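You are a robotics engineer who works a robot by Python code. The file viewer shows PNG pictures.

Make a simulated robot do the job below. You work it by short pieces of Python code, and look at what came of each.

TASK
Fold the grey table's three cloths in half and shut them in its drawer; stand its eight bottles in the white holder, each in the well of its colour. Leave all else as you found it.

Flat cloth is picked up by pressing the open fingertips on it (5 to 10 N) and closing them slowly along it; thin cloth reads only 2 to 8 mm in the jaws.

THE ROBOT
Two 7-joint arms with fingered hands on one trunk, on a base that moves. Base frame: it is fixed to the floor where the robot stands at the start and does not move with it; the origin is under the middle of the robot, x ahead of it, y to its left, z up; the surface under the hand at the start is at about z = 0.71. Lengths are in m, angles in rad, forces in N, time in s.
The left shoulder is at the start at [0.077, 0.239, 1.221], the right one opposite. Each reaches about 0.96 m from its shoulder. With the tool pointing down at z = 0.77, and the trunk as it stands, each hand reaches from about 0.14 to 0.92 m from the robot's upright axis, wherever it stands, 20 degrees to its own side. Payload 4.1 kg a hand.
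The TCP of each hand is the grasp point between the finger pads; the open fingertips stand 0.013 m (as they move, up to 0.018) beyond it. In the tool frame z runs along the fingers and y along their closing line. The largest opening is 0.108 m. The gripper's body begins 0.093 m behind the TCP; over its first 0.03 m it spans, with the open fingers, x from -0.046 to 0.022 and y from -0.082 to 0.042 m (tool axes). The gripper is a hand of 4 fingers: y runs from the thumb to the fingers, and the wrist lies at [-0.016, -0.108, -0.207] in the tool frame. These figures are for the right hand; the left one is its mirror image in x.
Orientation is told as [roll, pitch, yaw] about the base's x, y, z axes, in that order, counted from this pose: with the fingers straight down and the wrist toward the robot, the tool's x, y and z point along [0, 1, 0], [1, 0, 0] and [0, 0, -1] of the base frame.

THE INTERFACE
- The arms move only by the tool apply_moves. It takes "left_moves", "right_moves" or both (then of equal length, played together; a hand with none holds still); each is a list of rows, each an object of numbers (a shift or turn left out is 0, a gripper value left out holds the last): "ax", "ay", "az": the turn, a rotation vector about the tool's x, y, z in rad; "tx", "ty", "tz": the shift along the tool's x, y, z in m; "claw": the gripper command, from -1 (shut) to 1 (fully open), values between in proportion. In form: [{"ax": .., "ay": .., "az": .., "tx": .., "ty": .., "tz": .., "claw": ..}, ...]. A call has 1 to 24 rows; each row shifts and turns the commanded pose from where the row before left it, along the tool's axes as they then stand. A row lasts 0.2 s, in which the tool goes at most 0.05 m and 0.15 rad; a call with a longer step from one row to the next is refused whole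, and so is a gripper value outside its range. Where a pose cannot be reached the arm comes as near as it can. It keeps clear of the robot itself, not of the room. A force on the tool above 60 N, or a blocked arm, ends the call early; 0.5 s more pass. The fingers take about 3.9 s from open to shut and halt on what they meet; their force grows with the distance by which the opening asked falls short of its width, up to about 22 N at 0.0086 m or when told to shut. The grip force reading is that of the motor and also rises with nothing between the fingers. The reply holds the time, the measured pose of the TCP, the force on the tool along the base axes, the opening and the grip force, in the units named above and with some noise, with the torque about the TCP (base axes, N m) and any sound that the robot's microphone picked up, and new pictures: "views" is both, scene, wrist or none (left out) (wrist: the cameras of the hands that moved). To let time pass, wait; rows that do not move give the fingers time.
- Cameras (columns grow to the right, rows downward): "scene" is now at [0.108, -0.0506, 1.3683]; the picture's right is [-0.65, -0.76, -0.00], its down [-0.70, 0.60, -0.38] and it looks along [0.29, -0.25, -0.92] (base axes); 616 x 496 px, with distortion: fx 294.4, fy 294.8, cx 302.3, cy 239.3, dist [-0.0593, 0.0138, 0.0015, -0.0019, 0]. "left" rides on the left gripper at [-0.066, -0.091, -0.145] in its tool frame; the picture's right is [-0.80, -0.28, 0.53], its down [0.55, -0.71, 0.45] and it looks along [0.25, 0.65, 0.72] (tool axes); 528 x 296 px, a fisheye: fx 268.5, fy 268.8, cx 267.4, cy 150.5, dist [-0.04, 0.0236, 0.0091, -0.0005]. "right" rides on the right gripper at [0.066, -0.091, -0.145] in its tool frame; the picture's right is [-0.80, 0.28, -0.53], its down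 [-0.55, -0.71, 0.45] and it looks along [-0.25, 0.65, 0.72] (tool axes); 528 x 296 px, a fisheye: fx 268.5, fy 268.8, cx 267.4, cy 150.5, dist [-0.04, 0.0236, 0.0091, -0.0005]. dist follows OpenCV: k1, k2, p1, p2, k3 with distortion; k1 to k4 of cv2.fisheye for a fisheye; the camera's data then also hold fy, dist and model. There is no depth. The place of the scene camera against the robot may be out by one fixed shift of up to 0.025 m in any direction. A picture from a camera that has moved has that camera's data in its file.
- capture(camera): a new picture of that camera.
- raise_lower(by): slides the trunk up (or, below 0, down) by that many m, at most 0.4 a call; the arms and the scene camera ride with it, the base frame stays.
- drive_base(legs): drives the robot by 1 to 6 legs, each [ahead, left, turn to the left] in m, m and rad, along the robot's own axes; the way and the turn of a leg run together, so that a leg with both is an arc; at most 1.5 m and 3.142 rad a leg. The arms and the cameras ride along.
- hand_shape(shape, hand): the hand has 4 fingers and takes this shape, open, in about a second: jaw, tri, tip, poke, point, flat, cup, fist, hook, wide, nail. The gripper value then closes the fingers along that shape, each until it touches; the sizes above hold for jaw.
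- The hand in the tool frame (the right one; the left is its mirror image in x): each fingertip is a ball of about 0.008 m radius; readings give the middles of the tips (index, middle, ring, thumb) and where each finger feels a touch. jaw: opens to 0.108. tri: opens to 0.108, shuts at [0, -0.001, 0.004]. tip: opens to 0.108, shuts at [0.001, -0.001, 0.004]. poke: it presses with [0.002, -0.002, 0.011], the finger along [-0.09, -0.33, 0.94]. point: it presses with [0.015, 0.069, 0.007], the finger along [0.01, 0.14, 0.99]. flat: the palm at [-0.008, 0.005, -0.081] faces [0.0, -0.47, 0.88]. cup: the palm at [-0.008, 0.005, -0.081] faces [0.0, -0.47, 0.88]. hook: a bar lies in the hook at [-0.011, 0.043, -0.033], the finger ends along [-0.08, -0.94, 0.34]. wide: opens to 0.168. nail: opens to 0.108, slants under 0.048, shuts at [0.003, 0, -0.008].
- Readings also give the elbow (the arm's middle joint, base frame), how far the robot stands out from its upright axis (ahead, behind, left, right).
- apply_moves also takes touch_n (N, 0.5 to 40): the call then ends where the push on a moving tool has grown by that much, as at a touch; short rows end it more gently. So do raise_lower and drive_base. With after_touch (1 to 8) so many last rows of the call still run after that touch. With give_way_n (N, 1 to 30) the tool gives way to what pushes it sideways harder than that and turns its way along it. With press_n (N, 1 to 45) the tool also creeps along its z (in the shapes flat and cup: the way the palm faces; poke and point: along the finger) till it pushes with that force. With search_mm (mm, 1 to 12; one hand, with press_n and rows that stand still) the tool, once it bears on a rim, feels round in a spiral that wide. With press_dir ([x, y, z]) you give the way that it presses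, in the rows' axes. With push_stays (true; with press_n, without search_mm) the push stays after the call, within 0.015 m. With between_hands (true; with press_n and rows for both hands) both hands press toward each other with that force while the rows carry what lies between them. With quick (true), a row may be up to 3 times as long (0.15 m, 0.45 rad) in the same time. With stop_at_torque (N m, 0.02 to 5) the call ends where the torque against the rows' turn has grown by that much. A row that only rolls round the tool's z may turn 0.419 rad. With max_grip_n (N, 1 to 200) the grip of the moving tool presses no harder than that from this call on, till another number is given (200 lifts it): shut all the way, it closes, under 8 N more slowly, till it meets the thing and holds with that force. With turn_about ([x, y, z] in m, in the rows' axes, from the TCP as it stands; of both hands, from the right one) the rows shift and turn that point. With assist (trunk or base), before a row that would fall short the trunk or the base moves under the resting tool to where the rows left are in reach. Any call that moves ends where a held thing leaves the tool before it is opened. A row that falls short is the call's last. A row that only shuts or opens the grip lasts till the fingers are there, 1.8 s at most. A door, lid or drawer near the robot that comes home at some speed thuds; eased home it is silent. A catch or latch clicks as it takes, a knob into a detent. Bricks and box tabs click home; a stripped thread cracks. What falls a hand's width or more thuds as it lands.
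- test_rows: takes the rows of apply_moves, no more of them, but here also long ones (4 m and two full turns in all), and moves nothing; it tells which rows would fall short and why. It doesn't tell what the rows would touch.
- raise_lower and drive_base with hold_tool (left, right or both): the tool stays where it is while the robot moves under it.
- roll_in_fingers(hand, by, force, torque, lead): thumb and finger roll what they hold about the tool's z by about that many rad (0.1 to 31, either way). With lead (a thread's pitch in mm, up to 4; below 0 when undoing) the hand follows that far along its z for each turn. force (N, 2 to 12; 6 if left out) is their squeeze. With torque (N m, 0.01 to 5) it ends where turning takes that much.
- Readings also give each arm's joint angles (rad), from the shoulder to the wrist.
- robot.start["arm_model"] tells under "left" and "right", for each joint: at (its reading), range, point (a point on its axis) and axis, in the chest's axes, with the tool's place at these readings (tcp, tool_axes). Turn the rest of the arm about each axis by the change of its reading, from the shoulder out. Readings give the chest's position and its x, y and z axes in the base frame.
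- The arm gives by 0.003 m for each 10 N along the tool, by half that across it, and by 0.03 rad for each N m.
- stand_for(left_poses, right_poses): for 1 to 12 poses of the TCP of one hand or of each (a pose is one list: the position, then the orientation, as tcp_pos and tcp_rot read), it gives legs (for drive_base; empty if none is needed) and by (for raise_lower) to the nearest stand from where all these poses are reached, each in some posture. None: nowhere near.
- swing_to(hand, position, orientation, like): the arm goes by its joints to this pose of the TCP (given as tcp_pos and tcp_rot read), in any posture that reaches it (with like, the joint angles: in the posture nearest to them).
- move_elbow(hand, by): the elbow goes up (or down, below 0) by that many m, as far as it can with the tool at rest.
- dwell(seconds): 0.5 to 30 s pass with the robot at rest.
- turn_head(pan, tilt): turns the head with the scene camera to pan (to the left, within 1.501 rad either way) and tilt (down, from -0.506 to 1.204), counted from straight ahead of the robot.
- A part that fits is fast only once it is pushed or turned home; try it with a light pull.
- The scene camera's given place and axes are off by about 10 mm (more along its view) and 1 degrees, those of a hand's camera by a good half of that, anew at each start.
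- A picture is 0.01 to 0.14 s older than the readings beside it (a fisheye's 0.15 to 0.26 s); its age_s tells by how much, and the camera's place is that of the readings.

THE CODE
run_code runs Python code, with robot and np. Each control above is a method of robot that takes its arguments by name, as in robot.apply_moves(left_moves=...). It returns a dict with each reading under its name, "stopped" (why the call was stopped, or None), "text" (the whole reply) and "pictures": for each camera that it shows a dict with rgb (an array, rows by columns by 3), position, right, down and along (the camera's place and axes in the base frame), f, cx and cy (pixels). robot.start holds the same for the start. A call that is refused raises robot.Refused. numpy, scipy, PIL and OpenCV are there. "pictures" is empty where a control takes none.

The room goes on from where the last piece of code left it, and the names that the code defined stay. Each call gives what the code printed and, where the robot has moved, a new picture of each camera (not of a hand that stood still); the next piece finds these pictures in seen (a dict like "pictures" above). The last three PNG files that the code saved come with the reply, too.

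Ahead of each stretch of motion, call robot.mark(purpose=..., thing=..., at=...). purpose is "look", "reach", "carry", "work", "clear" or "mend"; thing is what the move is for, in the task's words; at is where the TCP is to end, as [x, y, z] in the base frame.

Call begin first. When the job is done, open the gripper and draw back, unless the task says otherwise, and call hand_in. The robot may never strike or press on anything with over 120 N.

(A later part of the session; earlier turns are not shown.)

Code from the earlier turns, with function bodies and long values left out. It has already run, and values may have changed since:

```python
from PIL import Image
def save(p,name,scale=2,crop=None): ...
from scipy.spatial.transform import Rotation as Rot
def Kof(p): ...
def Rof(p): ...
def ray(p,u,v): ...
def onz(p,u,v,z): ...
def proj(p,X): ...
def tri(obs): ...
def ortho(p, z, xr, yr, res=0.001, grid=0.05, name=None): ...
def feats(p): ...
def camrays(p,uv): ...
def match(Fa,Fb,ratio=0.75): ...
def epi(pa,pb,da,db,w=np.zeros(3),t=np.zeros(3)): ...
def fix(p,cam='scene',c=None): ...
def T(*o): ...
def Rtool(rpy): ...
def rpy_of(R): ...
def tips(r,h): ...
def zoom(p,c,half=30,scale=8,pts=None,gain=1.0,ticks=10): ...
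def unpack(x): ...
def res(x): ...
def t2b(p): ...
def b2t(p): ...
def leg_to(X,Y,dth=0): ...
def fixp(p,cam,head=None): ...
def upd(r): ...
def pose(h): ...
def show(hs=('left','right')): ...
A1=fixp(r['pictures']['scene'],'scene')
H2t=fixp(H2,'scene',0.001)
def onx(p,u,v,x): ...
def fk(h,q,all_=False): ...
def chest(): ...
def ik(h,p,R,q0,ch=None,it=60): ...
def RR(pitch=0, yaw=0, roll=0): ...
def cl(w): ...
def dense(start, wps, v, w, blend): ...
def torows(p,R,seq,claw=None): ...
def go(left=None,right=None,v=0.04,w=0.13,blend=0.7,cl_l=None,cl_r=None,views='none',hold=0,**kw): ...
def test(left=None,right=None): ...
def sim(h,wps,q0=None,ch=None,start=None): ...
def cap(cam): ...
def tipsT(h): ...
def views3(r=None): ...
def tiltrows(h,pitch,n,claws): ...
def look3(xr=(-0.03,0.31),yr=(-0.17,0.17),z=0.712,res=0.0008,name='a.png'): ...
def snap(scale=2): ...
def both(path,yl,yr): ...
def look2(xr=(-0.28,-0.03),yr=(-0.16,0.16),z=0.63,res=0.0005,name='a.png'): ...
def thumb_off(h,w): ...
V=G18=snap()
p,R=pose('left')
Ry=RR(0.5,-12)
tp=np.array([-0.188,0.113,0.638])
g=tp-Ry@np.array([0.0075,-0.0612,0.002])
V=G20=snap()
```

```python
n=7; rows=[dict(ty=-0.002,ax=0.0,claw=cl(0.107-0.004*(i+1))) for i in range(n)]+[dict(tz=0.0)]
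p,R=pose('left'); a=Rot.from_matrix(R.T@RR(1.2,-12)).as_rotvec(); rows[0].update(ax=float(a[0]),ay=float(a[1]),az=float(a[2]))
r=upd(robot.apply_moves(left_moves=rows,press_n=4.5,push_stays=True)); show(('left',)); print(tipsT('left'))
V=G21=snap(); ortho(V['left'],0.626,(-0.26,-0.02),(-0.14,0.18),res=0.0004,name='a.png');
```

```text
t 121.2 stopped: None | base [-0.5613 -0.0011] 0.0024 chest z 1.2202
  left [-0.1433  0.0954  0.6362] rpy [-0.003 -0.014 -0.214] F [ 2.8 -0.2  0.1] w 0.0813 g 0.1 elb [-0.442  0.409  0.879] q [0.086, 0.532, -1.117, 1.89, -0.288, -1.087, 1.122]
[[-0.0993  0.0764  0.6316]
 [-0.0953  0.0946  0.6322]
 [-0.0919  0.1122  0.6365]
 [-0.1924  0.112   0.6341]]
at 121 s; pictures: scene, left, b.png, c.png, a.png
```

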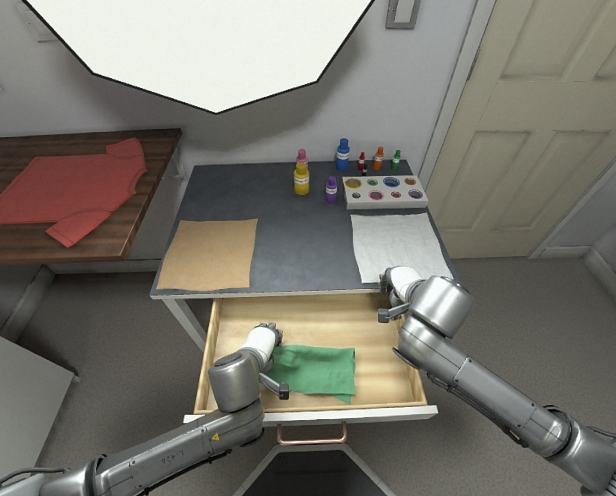

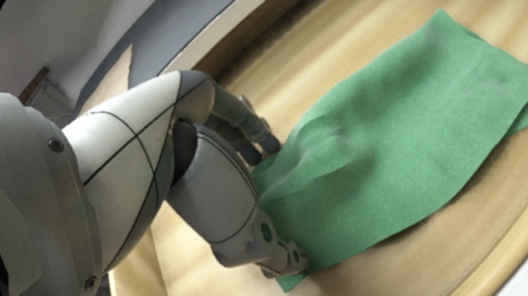

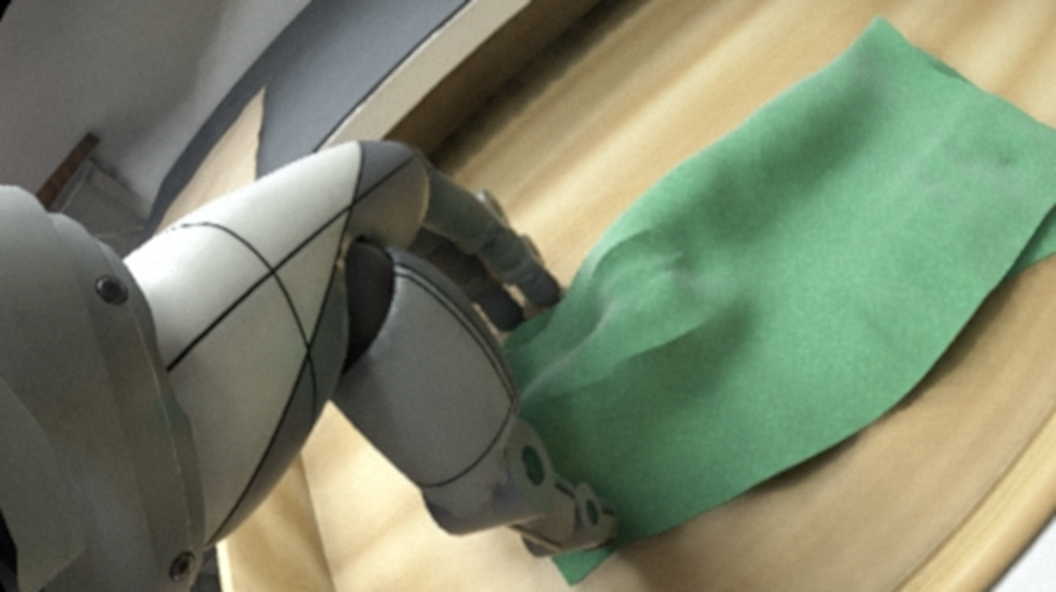

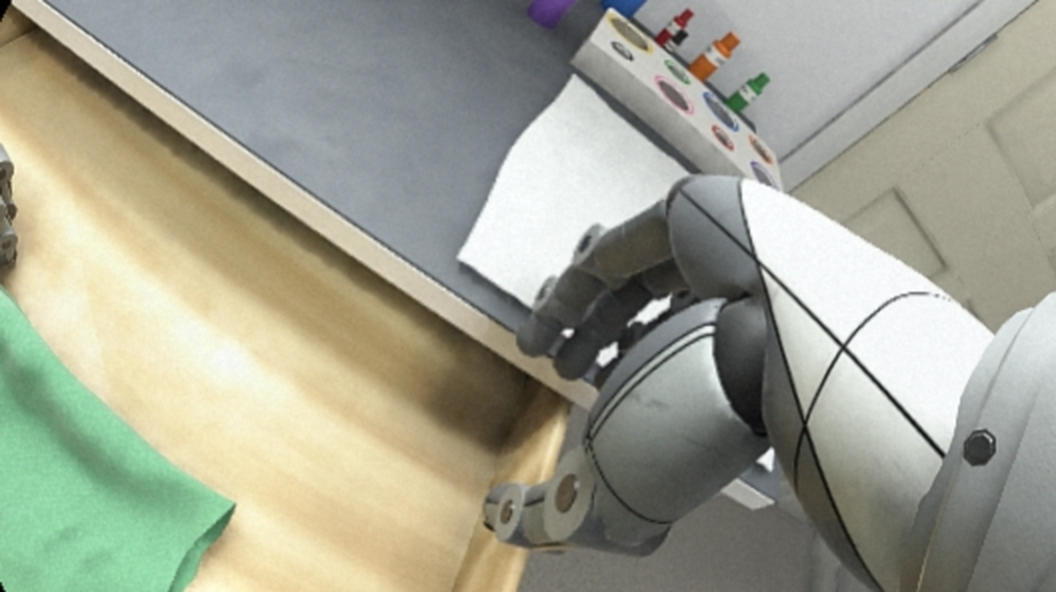

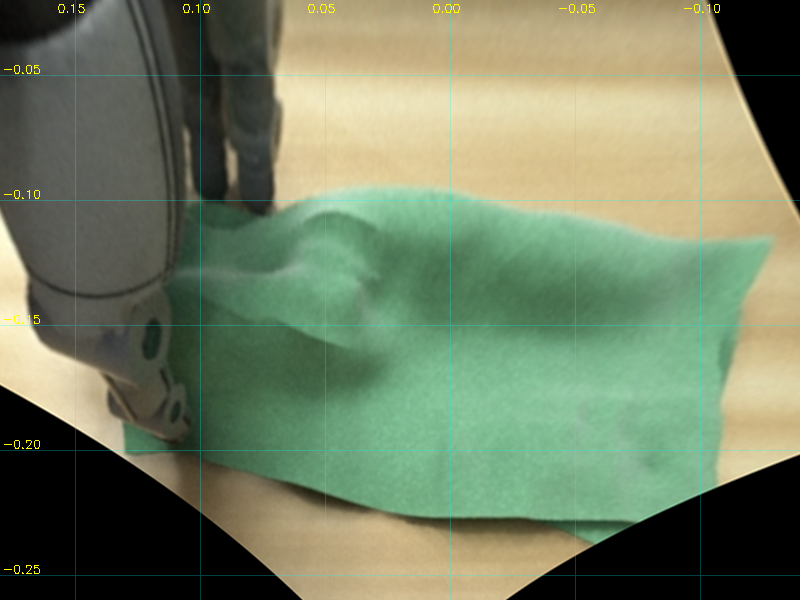

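```python
p,R=pose('left')
robot.mark(purpose="clear",thing="green cloth",at=list(t2b([-0.13,0.215,0.75])))
r=go(left=[(p+[0.003,0,0.035],R),(p+[0.003,0.02,0.085],RR(2,-8)),(np.array([-0.125,0.215,0.75]),RR(2))],v=[0.012,0.022,0.028],blend=0.6,cl_l=cl(0.088)); show(('left',))
V=G22=snap(); ortho(V['scene'],0.626,(-0.28,0.0),(-0.2,0.2),res=0.0004,name='a.png');
```

```text
t 123.9 stopped: None | base [-0.5614 -0.0011] 0.0024 chest z 1.2207
  left [-0.1266  0.2158  0.7482] rpy [ 0.    -0.033 -0.001] F [ 2.1 -1.9 -0.8] w 0.0907 g 0.1 elb [-0.461  0.489  0.93 ] q [0.028, 0.77, -0.897, 2.251, -0.138, -1.299, 1.145]
at 124 s; pictures: scene, left, b.png, c.png, a.png
```

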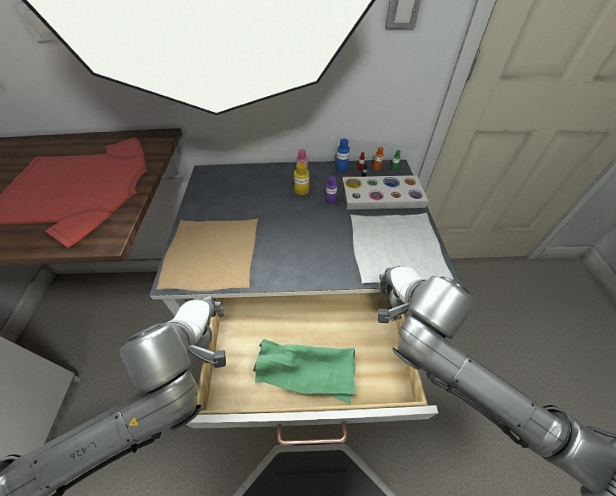

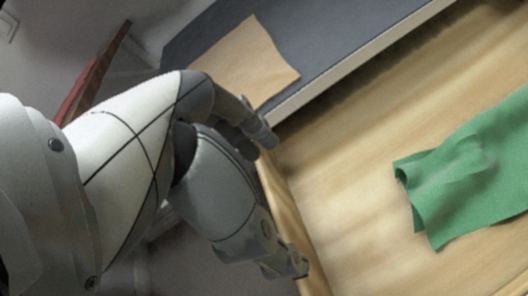

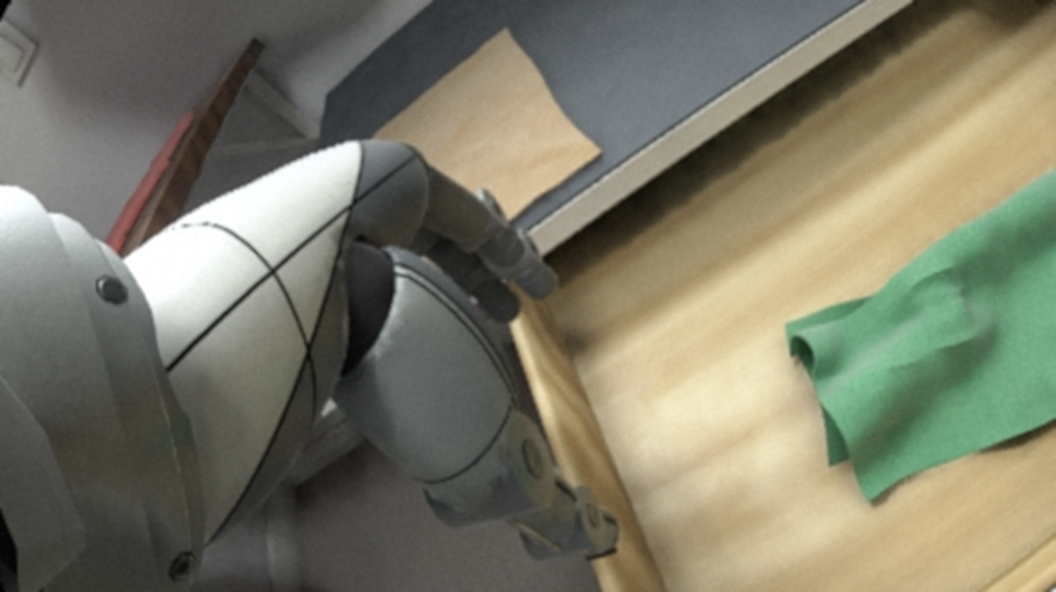

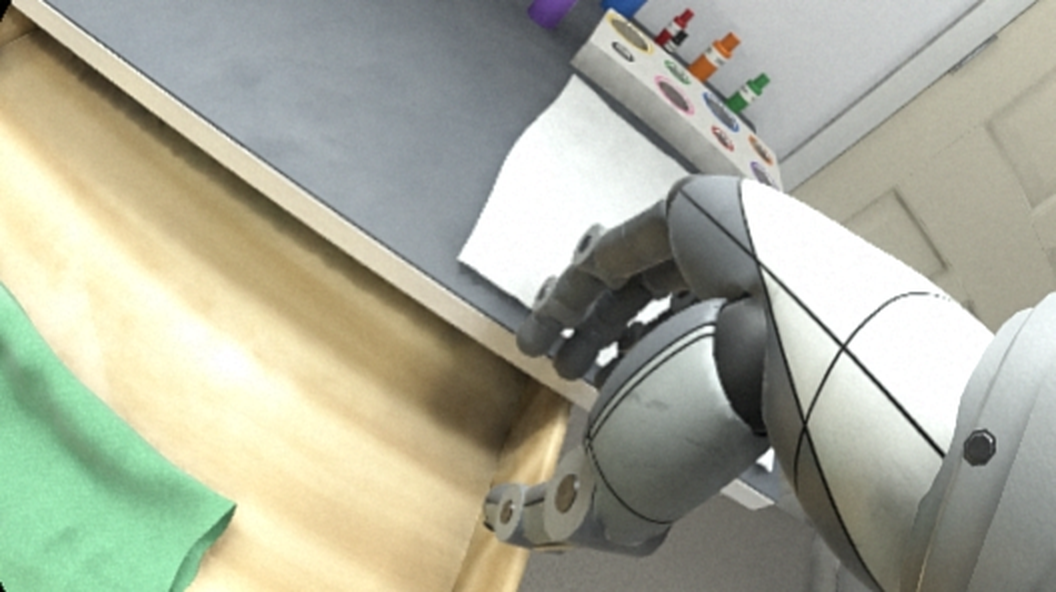

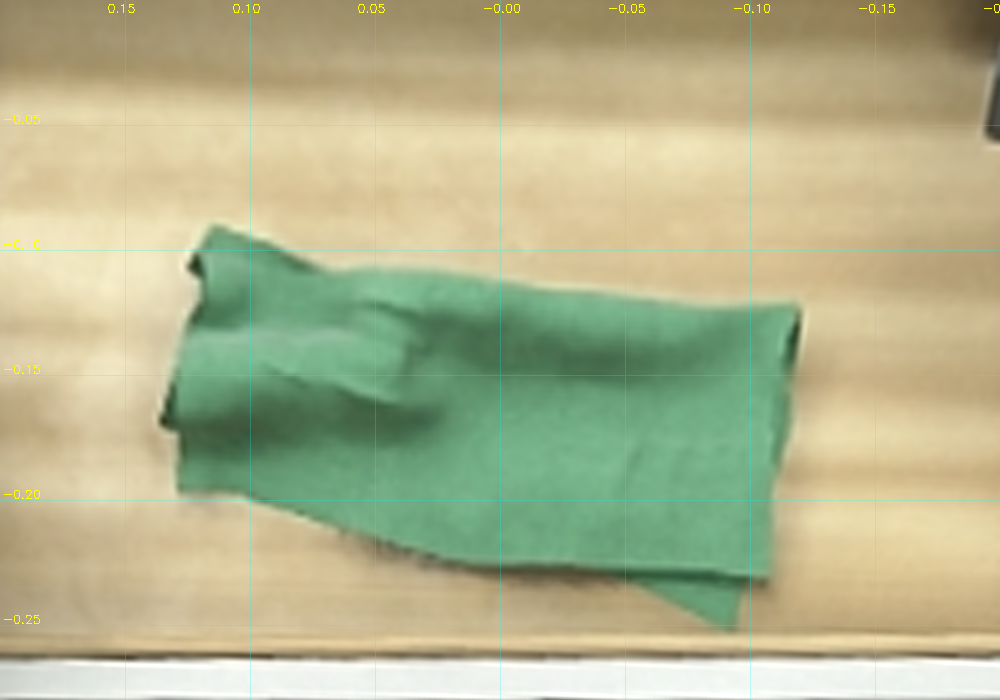

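```python
robot.mark(purpose="reach",thing="brown cloth",at=list(t2b([0.143,0.359,0.725])))
r=upd(robot.drive_base(legs=[leg_to(-0.555,0.17)])); show()
B0=fixp(r['pictures']['scene'],'scene')
Rq=RR(1.0)
gl=np.array([0.143,0.359,0.742]); gr=np.array([0.140,0.181,0.742])
Lw=[(gl+[-0.05,0,0.03],Rq),(gl,Rq)]; Rw=[(gr+[-0.05,-0.02,0.03],Rq),(gr,Rq)]
test(left=Lw+[(gl+[0.045,0,-0.02],Rq),(gl+[0.03,0,0.09],RR(20)),(np.array([0.0,0.19,0.75]),RR(20)),(np.array([-0.115,0.19,0.64]),RR(20))],right=Rw+[(gr+[0.045,0,-0.02],Rq),(gr+[0.03,0,0.09],RR(20)),(np.array([0.0,0.012,0.75]),RR(20)),(np.array([-0.115,0.012,0.64]),RR(20))])
ortho(B0,0.712,(-0.03,0.31),(0.09,0.5),res=0.0005,name='a.png')
print('brown table corner',tri([(H2t,237/1.6,658/1.6),(A1,124,256.5)]))
```

```text
t 125.9 stopped: None | base [-0.5552  0.1738] 0.0034 chest z 1.2207
  left [-0.1192  0.3909  0.7482] rpy [ 0.002 -0.033 -0.001] F [ 2.1 -2.3 -0.9] w 0.0907 g 0.0 elb [-0.454  0.662  0.93 ] q [0.03, 0.77, -0.897, 2.25, -0.138, -1.3, 1.143]
  right [-0.0622 -0.0143  0.7602] rpy [-0.002 -0.03   0.004] F [ 0.6 -1.1  0.6] w 0.0503 g 0.0 elb [-0.426 -0.248  0.888] q [0.084, 0.559, -0.742, 2.154, -0.066, -1.374, 0.925]
every row is in reach
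left fingertips at the last pose, as now bent (base frame): [[0.204, -0.003, 0.653], [0.21, 0.015, 0.653], [0.214, 0.032, 0.658], [0.115, 0.04, 0.619]]
right fingertips at the last pose, as now bent (base frame): [[0.14, -0.151, 0.647], [0.135, -0.168, 0.647], [0.128, -0.185, 0.651], [0.076, -0.143, 0.625]]
brown table corner (array([0.0184, 0.4142, 0.853 ]), [array([ 1.5, -0.5]), array([-1.1,  0.1])])
at 126 s; pictures: scene, right, left, a.png
```

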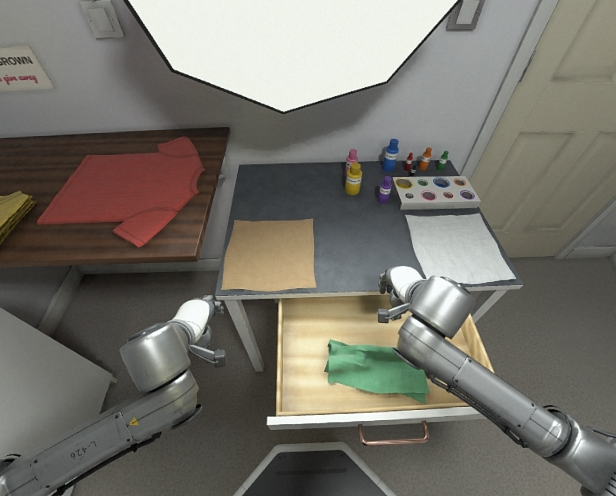

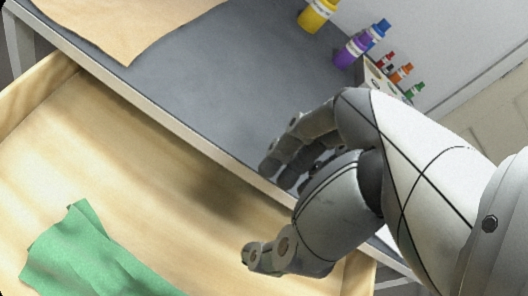

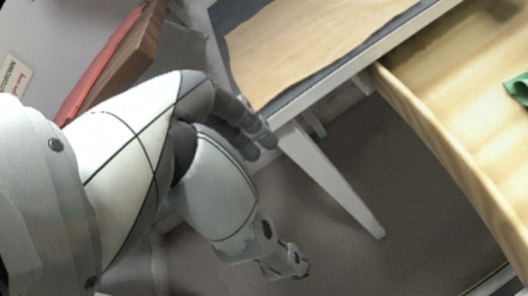

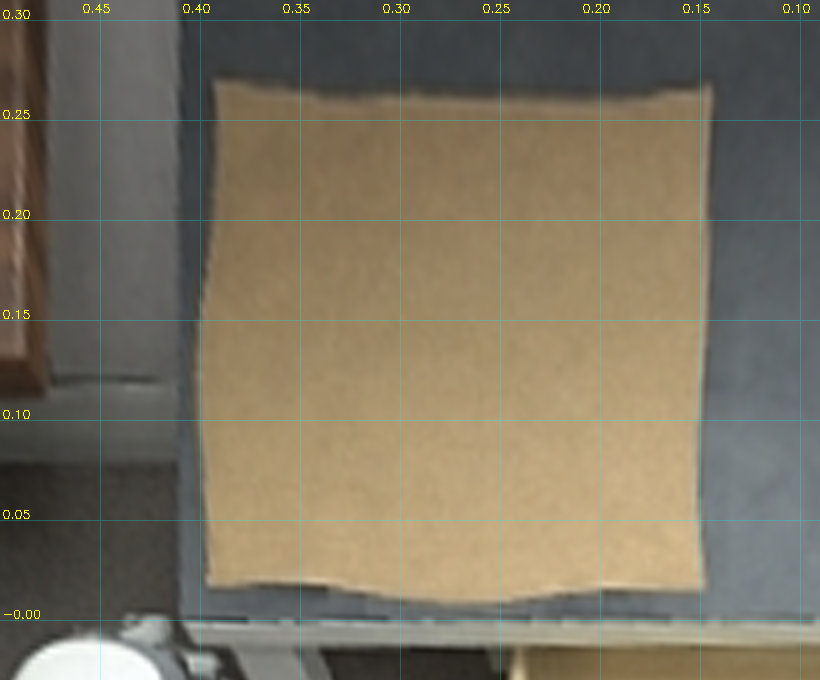

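```python
BL_=fixp(seen['left'],'left')
Image.fromarray(np.hstack([zoom(B0,(205,195),(40,80),5,None,2.0),zoom(A1,(150,195),(40,80),5,None,2.0),zoom(BL_,(130,70),(50,80),5,None,2.0)])).save('a.png')
```

```text
at 126 s; pictures: a.png
```

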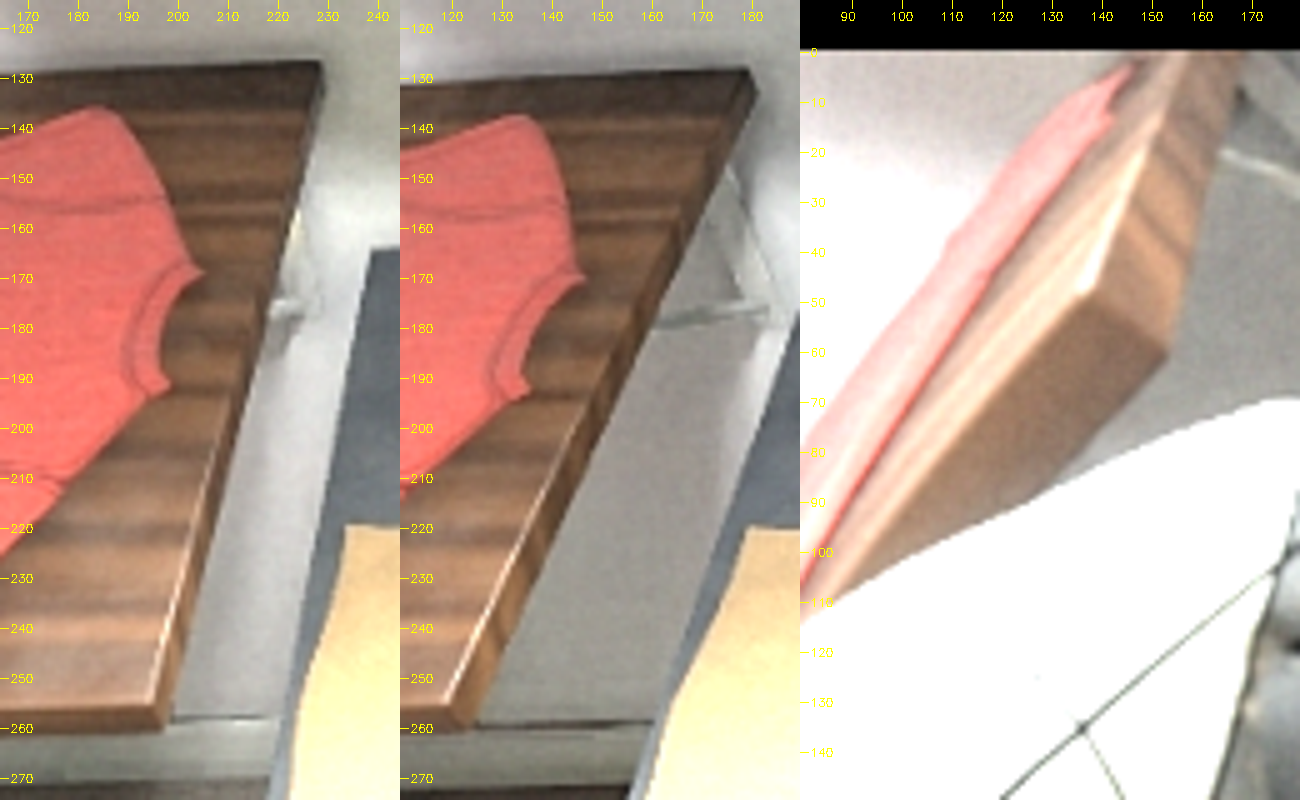

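```python
print('top',tri([(B0,194.8,255.6),(A1,118.7,256),(BL_,137,48.5)]))
print('bottom',tri([(B0,197.5,260.3),(A1,123.3,260.3),(BL_,153.5,60)]))
print('far top',tri([(B0,228.3,126.5),(A1,179.3,128.2)]))
```

```text
top (array([0.0202, 0.426 , 0.854 ]), [array([-1.3,  0.4]), array([-0.7, -0.1]), array([ 3.6, -2.7])])
bottom (array([0.023 , 0.4261, 0.8331]), [array([-1. ,  0.2]), array([-0.6,  0. ]), array([ 3. , -2.1])])
far top (array([0.5931, 0.4272, 0.8519]), [array([0. , 0.3]), array([-0.1, -0.3])])
at 126 s; pictures: none, as the robot has not moved
```

```python
gl=np.array([0.143,0.354,0.738]); gr=np.array([0.140,0.179,0.738])
pl,Rl=pose('left'); pr,Rr_=pose('right')
Lw=[(np.array([-0.085,0.352,0.765]),Rq),(gl+[-0.04,-0.002,0.025],Rq),(gl,Rq)]
Rw=[(pr+[0.03,0.035,0.008],Rq),(gr+[-0.04,-0.02,0.025],Rq),(gr,Rq)]
r=go(left=Lw,right=Rw,v=[0.025,0.035,0.018],blend=0.6,cl_l=cl(0.09),cl_r=cl(0.09)); show(); print(tipsT('left'),tipsT('right'))
B1=look3(yr=(0.10,0.44))
```

```text
t 128.8 stopped: None | base [-0.5551  0.1737] 0.0014 chest z 1.2204
  left [0.1427 0.3538 0.7382] rpy [ 0.002 -0.021 -0.001] F [ 1.8 -0.1  1.3] w 0.0924 g 0.1 elb [-0.253  0.561  0.945] q [0.56, 0.517, -0.838, 1.534, 0.218, -1.115, 0.969]
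  right [0.1399 0.1789 0.7386] rpy [-0.004 -0.019  0.004] F [ 0.3 -1.7  1. ] w 0.0886 g 0.0 elb [-0.224 -0.067  0.929] q [0.66, 0.145, -0.881, 1.309, 0.028, -1.227, 1.052]
[[0.1946 0.3453 0.7349]
 [0.1946 0.3633 0.7351]
 [0.1963 0.3821 0.7398]
 [0.0903 0.3598 0.7341]] [[0.1918 0.1884 0.7358]
 [0.192  0.1707 0.7356]
 [0.1933 0.1507 0.7401]
 [0.0873 0.1732 0.735 ]]
at 129 s; pictures: scene, right, left, a.png
```

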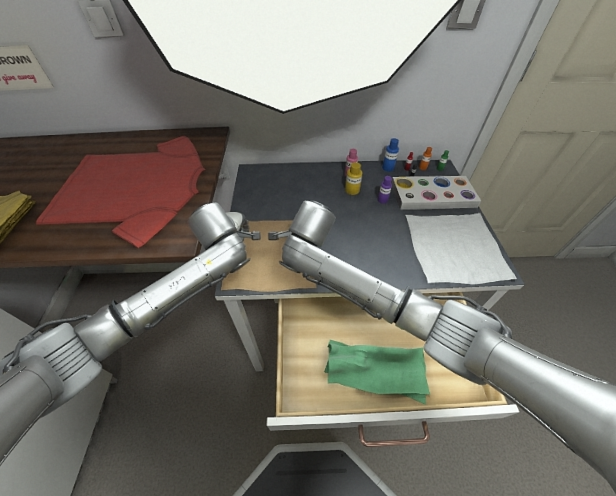

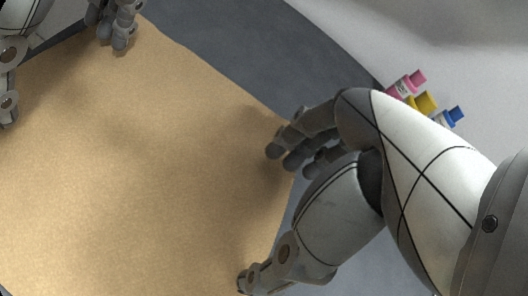

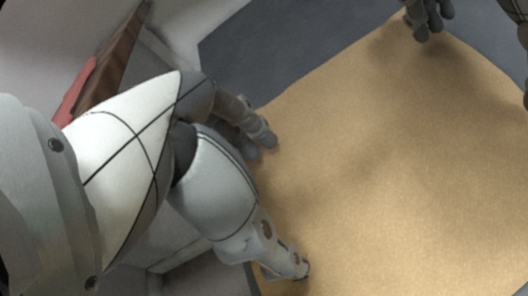

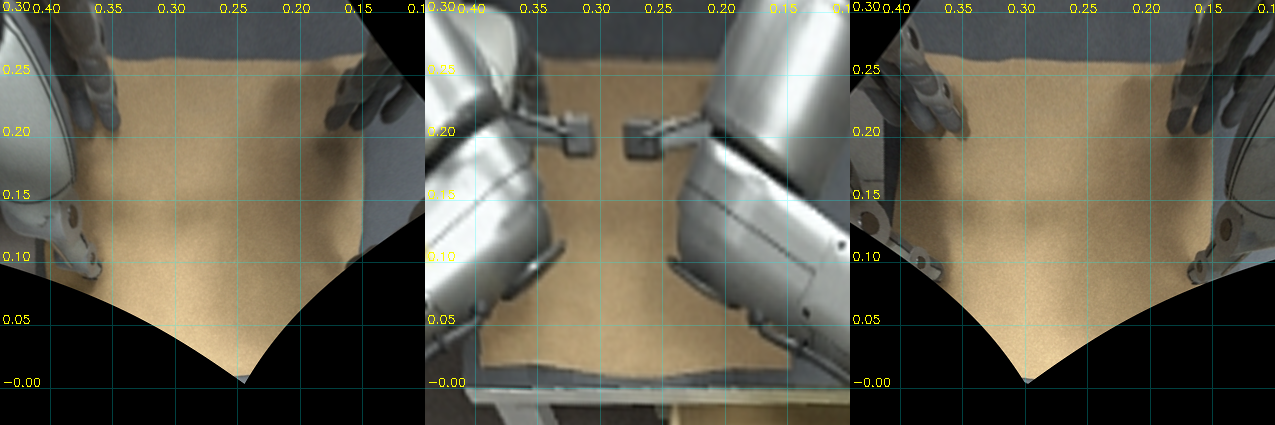

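```python
robot.mark(purpose="work",thing="brown cloth",at=list(t2b([0.187,0.354,0.723])))
Rq=RR(0.7)
r=go(left=[(np.array([0.143,0.354,0.7255]),Rq)],right=[(np.array([0.140,0.180,0.7255]),Rq)],v=0.007,blend=0.4)
r=upd(robot.apply_moves(left_moves=[dict(tz=0.0)]*4,right_moves=[dict(tz=0.0)]*4,press_n=8,push_stays=True)); show(); print(tipsT('left'),tipsT('right'))
def gather(w0,w1,step=0.003,press=8,fr=0.5):
    ws=np.arange(w0-step,w1-1e-6,-step)
    rows=[dict(ty=step*fr,claw=cl(w)) for w in ws]
    return upd(robot.apply_moves(left_moves=rows,right_moves=rows,press_n=press,push_stays=True))
r=gather(0.09,0.048); show(); print(tipsT('left'),tipsT('right'))
B2=look3(yr=(0.10,0.44))
```

```text
t 131.2 stopped: None | base [-0.5551  0.1737] 0.0014 chest z 1.2205
  left [0.1436 0.354  0.7226] rpy [ 0.002 -0.016 -0.001] F [2.6 0.2 8.6] w 0.0871 g 1.8 elb [-0.254  0.556  0.942] q [0.557, 0.497, -0.843, 1.48, 0.209, -1.077, 0.965]
  right [0.14   0.1803 0.7224] rpy [ 0.005 -0.014 -0.005] F [-1.4 -0.9  6.2] w 0.0887 g 0.0 elb [-0.226 -0.062  0.928] q [0.654, 0.129, -0.885, 1.25, 0.021, -1.182, 1.066]
  > left_touch: [-, -, -, [0.0018, -0.0575, 0.0117]]
[[0.1926 0.3455 0.7186]
 [0.1951 0.3645 0.7193]
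 [0.1908 0.3823 0.7237]
 [0.0923 0.3599 0.7189]] [[0.1919 0.1893 0.7195]
 [0.1915 0.1702 0.719 ]
 [0.1931 0.1516 0.7234]
 [0.0874 0.1751 0.719 ]]
t 134.5 stopped: None | base [-0.5551  0.1737] 0.0014 chest z 1.2205
  left [0.1652 0.3528 0.723 ] rpy [-0.002 -0.014  0.001] F [0.2 0.9 7.7] w 0.0404 g 0.1 elb [-0.239  0.544  0.948] q [0.6, 0.475, -0.84, 1.4, 0.241, -1.044, 0.942]
  right [0.1622 0.1803 0.7219] rpy [ 0.003 -0.016 -0.003] F [ 2.2 -1.7  6.6] w 0.035 g 2.3 elb [-0.213 -0.051  0.939] q [0.702, 0.112, -0.874, 1.157, 0.044, -1.131, 1.054]
  > left_touch: [-, -, -, [-0.0025, -0.0289, 0.012]]
[[0.1946 0.3435 0.7194]
 [0.1946 0.363  0.7196]
 [0.1968 0.3811 0.7235]
 [0.1417 0.354  0.7206]] [[0.1837 0.1877 0.7189]
 [0.1891 0.1704 0.7181]
 [0.1835 0.1534 0.7222]
 [0.1449 0.1799 0.7201]]
at 135 s; pictures: scene, right, left, a.png
```

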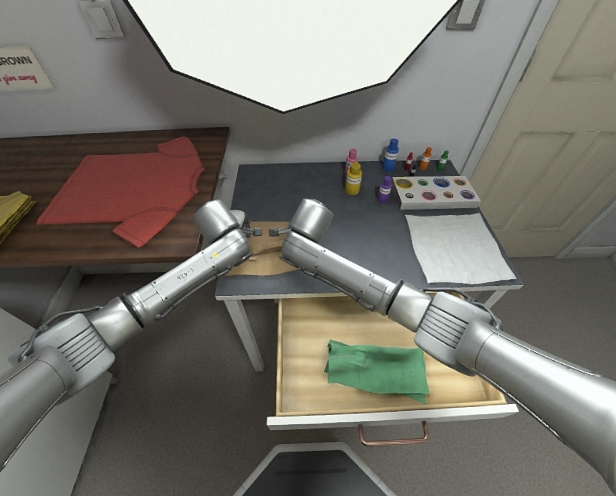

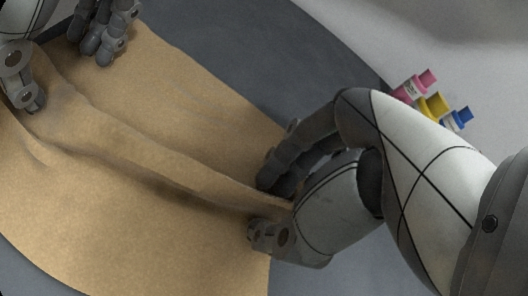

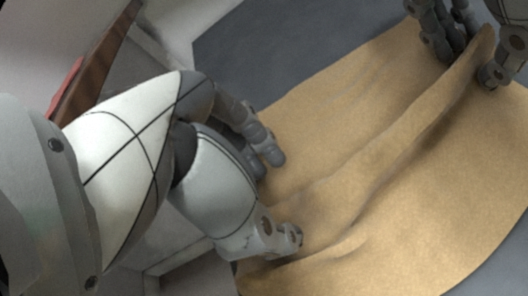

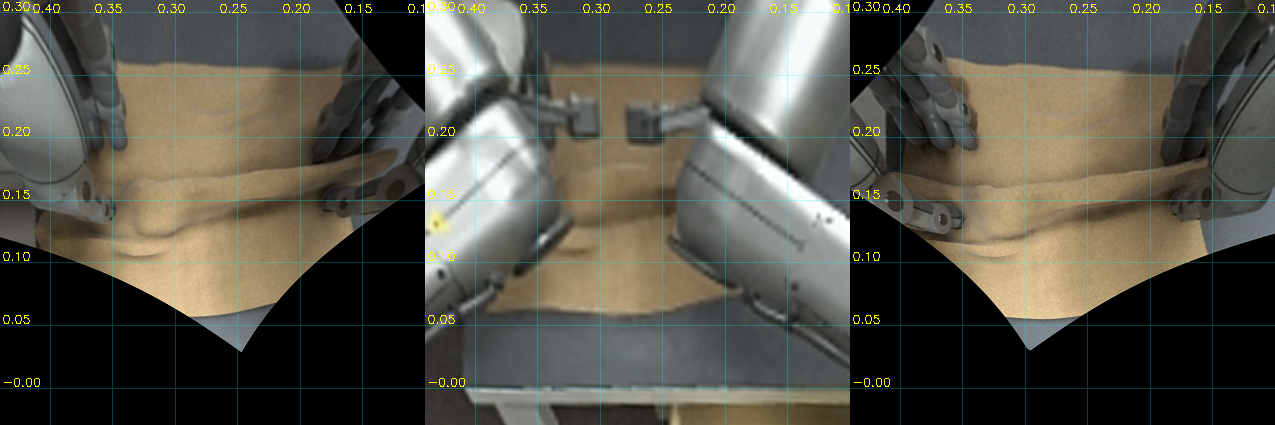

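```python
Image.fromarray(np.hstack([zoom(B2['left'],(305,225),(75,70),4,None,1.5),zoom(B2['right'],(75,105),(75,70),4,None,1.8)])).save('a.png')
```

```text
at 135 s; pictures: a.png
```

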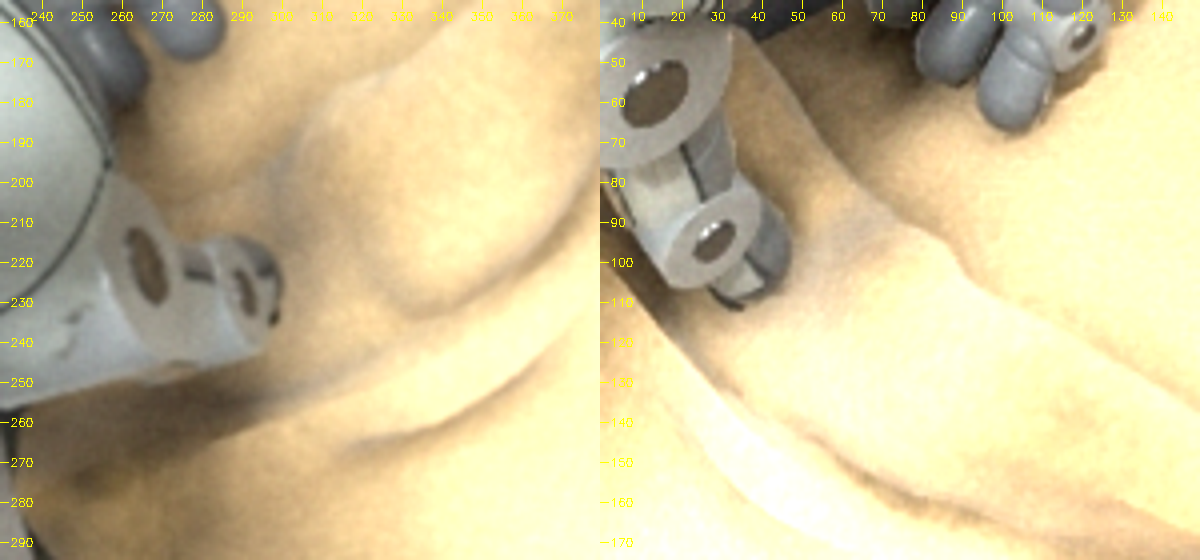

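```python
robot.mark(purpose="mend",thing="brown cloth",at=list(t2b([0.155,0.354,0.723])))
p,R=pose('left')
r=go(left=[(p+[0,0,0.018],RR(0.3))],v=0.009,blend=0.4,cl_l=cl(0.045),hold=1); show(('left',))
B3=look3(yr=(0.10,0.44))
Image.fromarray(np.hstack([zoom(B3['left'],(305,225),(75,70),4,None,1.3),zoom(B3['right'],(75,105),(75,70),4,None,1.4)])).save('b.png')
```

```text
STOPPED stopped in row 4 (left hand): the held thing left the tool; the commanded pose is now the measured one
t 136.0 stopped: stopped in row 4 (left hand): the held thing left the tool; the commanded pose is now the measured one | base [-0.5551  0.1737] 0.0034 chest z 1.2204
  left [0.1645 0.3539 0.7356] rpy [-0.002  0.     0.   ] F [ 0.7  2.4 -2.3] w 0.0422 g 0.1 elb [-0.236  0.549  0.952] q [0.609, 0.489, -0.829, 1.436, 0.267, -1.087, 0.929]
  > stopped in row 4 (left hand): the held thing left the tool; the commanded pose is now the measured one
at 136 s; pictures: scene, left, a.png, b.png
```

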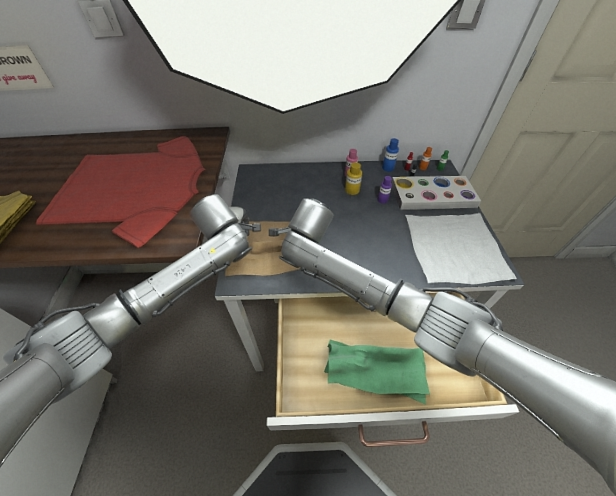

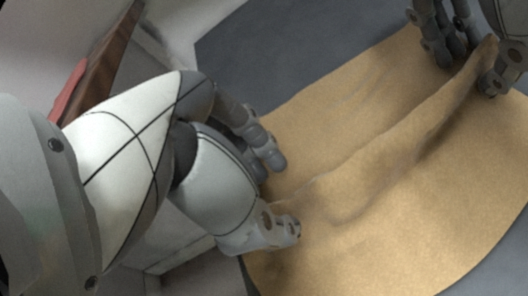

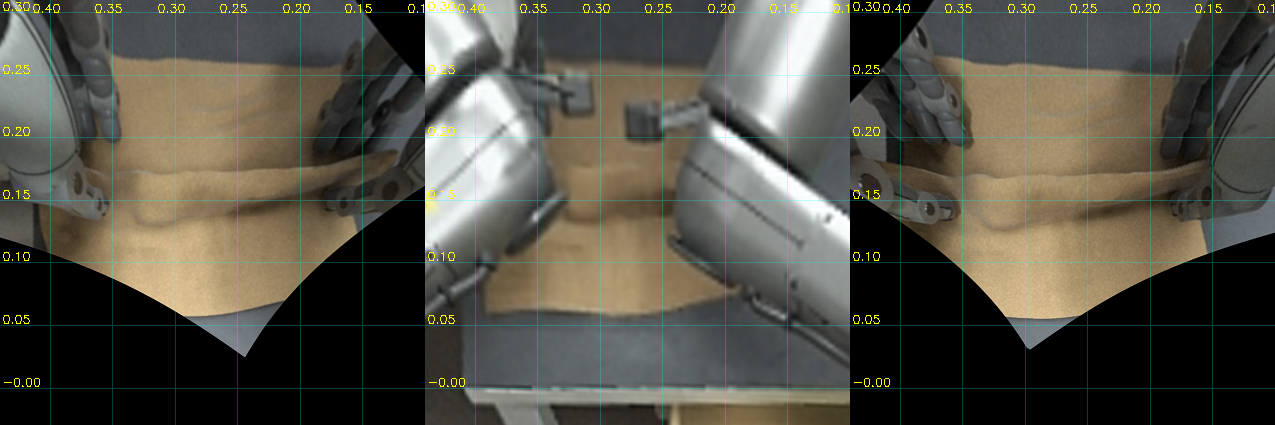

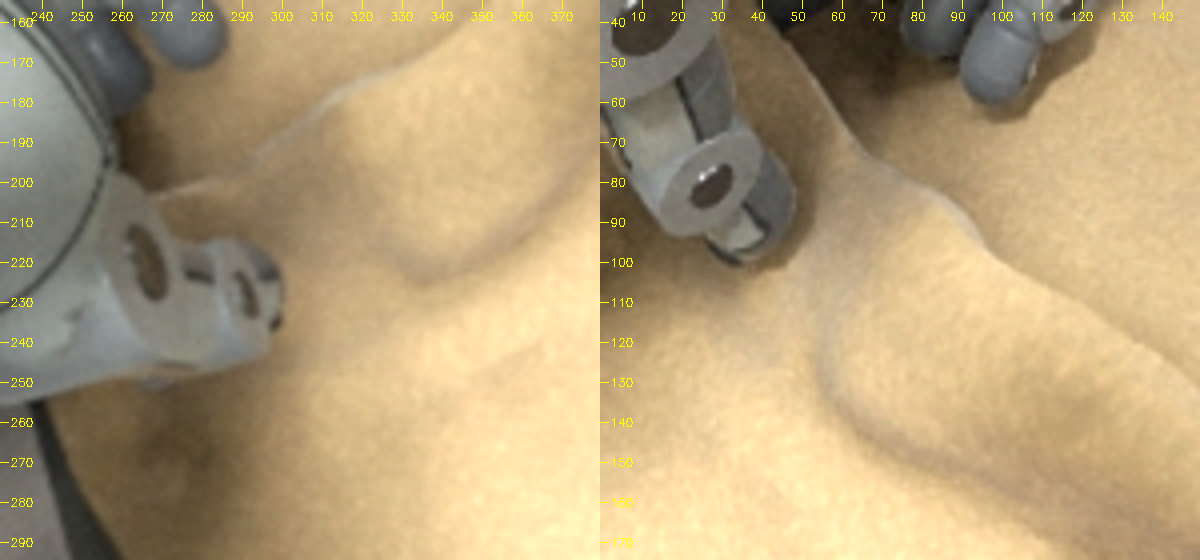

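```python
p,R=pose('left'); Rq=RR(0.3)
seq=[(np.array([0.1635,0.354,z]),Rq) for z in(0.739,0.742,0.743,0.743,0.743,0.740,0.735,0.730,0.7265)]
r=upd(robot.apply_moves(left_moves=torows(p,R,seq,cl(0.066)))); show(('left',))
r=upd(robot.apply_moves(left_moves=[dict(tz=0.0)]*4,press_n=6,push_stays=True)); show(('left',)); print(tipsT('left'))
robot.mark(purpose="work",thing="brown cloth",at=list(t2b([0.163,0.354,0.723])))
r=upd(robot.apply_moves(left_moves=[dict(claw=cl(w)) for w in np.arange(0.062,0.033,-0.004)],press_n=6,push_stays=True)); show(); print(tipsT('left'))
B4=look3(yr=(0.10,0.44))
Image.fromarray(np.hstack([zoom(B4['left'],(305,215),(75,70),4,None,1.3),zoom(B4['right'],(75,95),(75,70),4,None,1.4)])).save('b.png')
```

```text
t 138.1 stopped: None | base [-0.5551  0.1737] 0.0014 chest z 1.2204
  left [0.1633 0.3541 0.7266] rpy [-0.002 -0.007  0.   ] F [0.1 0.4 2. ] w 0.0661 g 0.1 elb [-0.24   0.546  0.948] q [0.597, 0.478, -0.829, 1.421, 0.246, -1.063, 0.932]
t 139.4 stopped: None | base [-0.5551  0.1737] 0.0014 chest z 1.2205
  left [0.1638 0.3539 0.7234] rpy [-0.003 -0.011 -0.001] F [ 0.7 -0.6  3.9] w 0.0662 g 0.1 elb [-0.24   0.545  0.947] q [0.593, 0.475, -0.831, 1.408, 0.241, -1.051, 0.932]
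[[0.2037 0.3445 0.7194]
 [0.2051 0.3639 0.7198]
 [0.2047 0.3828 0.7242]
 [0.1232 0.3581 0.7197]]
t 142.8 stopped: stopped in row 7 (left hand): the held thing left the tool; the commanded pose is now the measured one | base [-0.5551  0.1737] 0.0014 chest z 1.2204
  left [0.1642 0.354  0.7238] rpy [-0.004 -0.014  0.001] F [1.2 0.4 5.8] w 0.0385 g 0.1 elb [-0.241  0.545  0.947] q [0.593, 0.473, -0.829, 1.407, 0.237, -1.049, 0.934]
  right [0.1626 0.1804 0.7226] rpy [ 0.003 -0.014 -0.005] F [ 2.6 -1.7  7.2] w 0.0322 g 0.1 elb [-0.213 -0.051  0.939] q [0.702, 0.112, -0.873, 1.159, 0.045, -1.134, 1.052]
  > left_touch: [-, -, -, [-0.0014, -0.0327, 0.0127]]
  > stopped in row 7 (left hand): the held thing left the tool; the commanded pose is now the measured one
[[0.1937 0.3452 0.7196]
 [0.1911 0.3639 0.7192]
 [0.1916 0.3821 0.7224]
 [0.1364 0.3553 0.7202]]
at 143 s; pictures: scene, left, a.png, b.png
```

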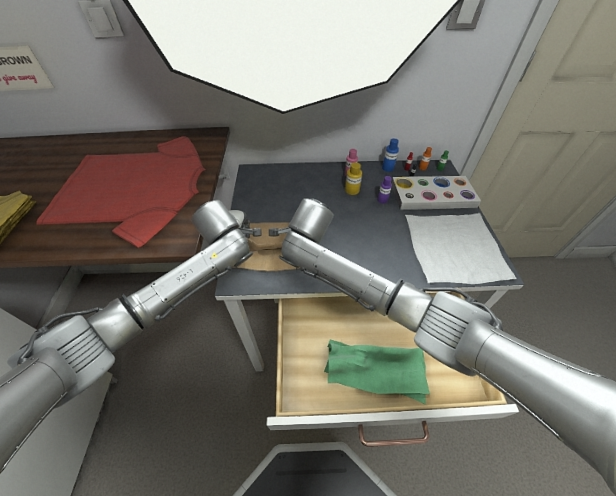

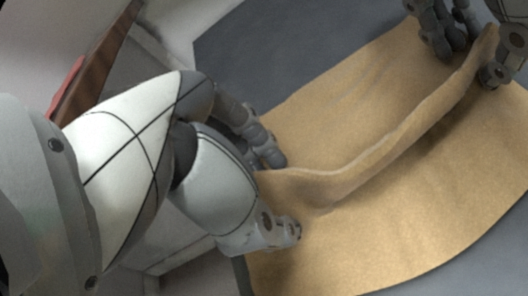

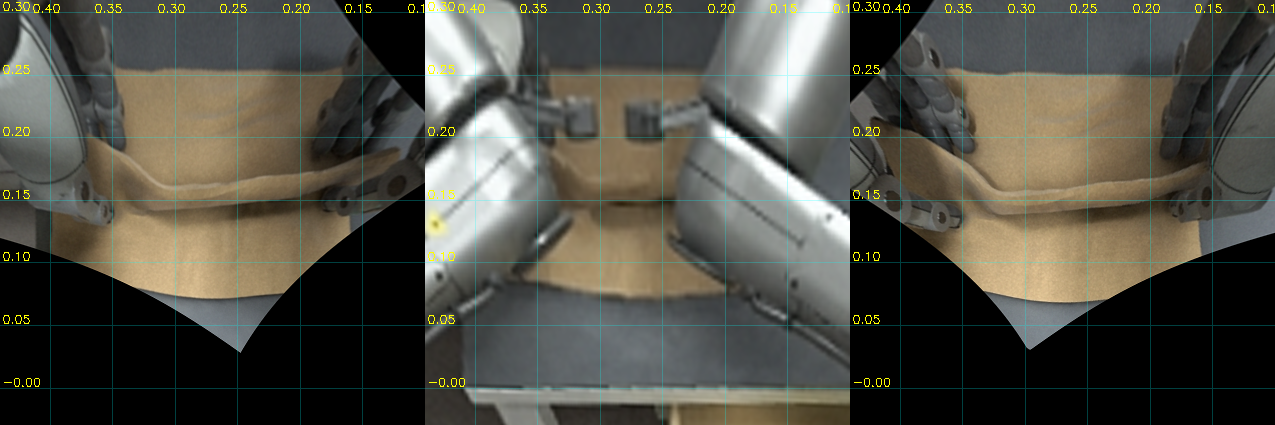

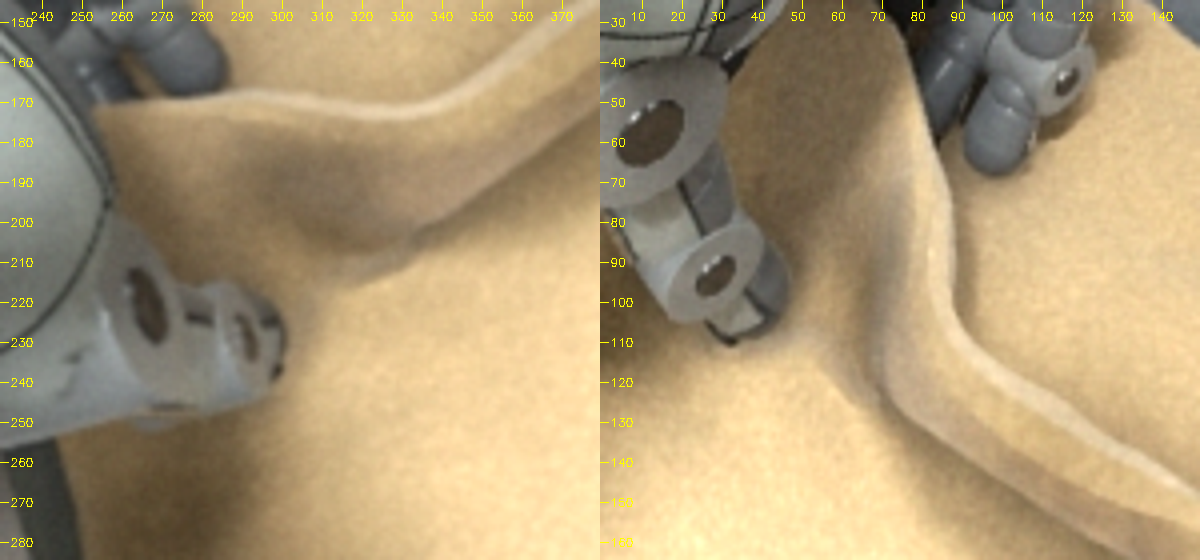

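```python
def closeup(w0L,w0R,pL,pR,press=6):
    ws=list(np.arange(max(w0L,w0R)-0.004,0.011,-0.004))
    cL=[cl(min(w,w0L)) for w in ws]+[-1.0]; cR=[cl(min(w,w0R)) for w in ws]+[-1.0]
    rl=tiltrows('left',pL,2,cL); rr=tiltrows('right',pR,2,cR)
    r=upd(robot.apply_moves(left_moves=rl,right_moves=rr,press_n=press)); show()
    if r['stopped']:
        r=upd(robot.apply_moves(left_moves=[dict(claw=-1.0)],right_moves=[dict(claw=-1.0)],press_n=press)); show()
    return r
r=closeup(0.038,0.032,-1.2,-0.3); print(tipsT('left'),tipsT('right'))
B5=look3(yr=(0.10,0.44))
Image.fromarray(np.vstack([np.hstack([zoom(B5['left'],(450,60),(70,50),4,None,1.3),zoom(B5['right'],(255,195),(70,50),4,None,1.3)]),np.hstack([zoom(B5['left'],(290,190),(70,50),4,None,1.3),zoom(B5['right'],(80,65),(70,50),4,None,1.3)])])).save('b.png')
```

```text
t 144.8 stopped: stopped in row 3 (left hand): the held thing left the tool; the commanded pose is now the measured one | base [-0.5552  0.1737] 0.0034 chest z 1.2203
  left [0.1649 0.3541 0.724 ] rpy [0.002 0.017 0.004] F [-2.4  1.1  2.6] w 0.026 g 0.0 elb [-0.235  0.542  0.95 ] q [0.613, 0.469, -0.829, 1.393, 0.274, -1.075, 0.916]
  right [0.1619 0.1806 0.7222] rpy [ 0.     0.    -0.001] F [-0.9 -1.6  3. ] w 0.0221 g 3.3 elb [-0.212 -0.05   0.94 ] q [0.709, 0.108, -0.871, 1.152, 0.063, -1.143, 1.04]
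  > stopped in row 3 (left hand): the held thing left the tool; the commanded pose is now the measured one
t 147.2 stopped: None | base [-0.5551  0.1737] 0.0014 chest z 1.2204
  left [0.167  0.3535 0.7241] rpy [0.002 0.012 0.   ] F [6.6 0.4 5.6] w 0.0 g 22.1 elb [-0.234  0.541  0.95 ] q [0.614, 0.466, -0.829, 1.388, 0.271, -1.068, 0.915]
  right [0.1622 0.181  0.7221] rpy [ 0.002 -0.002  0.001] F [ 0.8 -0.9  6.3] w 0.0096 g 21.9 elb [-0.212 -0.049  0.94 ] q [0.707, 0.108, -0.869, 1.152, 0.061, -1.14, 1.038]
[[0.179  0.345  0.7211]
 [0.1737 0.3635 0.7198]
 [0.1711 0.3805 0.7241]
 [0.1641 0.3508 0.7212]] [[0.1736 0.1892 0.7187]
 [0.1739 0.1711 0.7196]
 [0.1717 0.154  0.7224]
 [0.1601 0.1832 0.7225]]
at 147 s; pictures: scene, right, left, a.png, b.png
```

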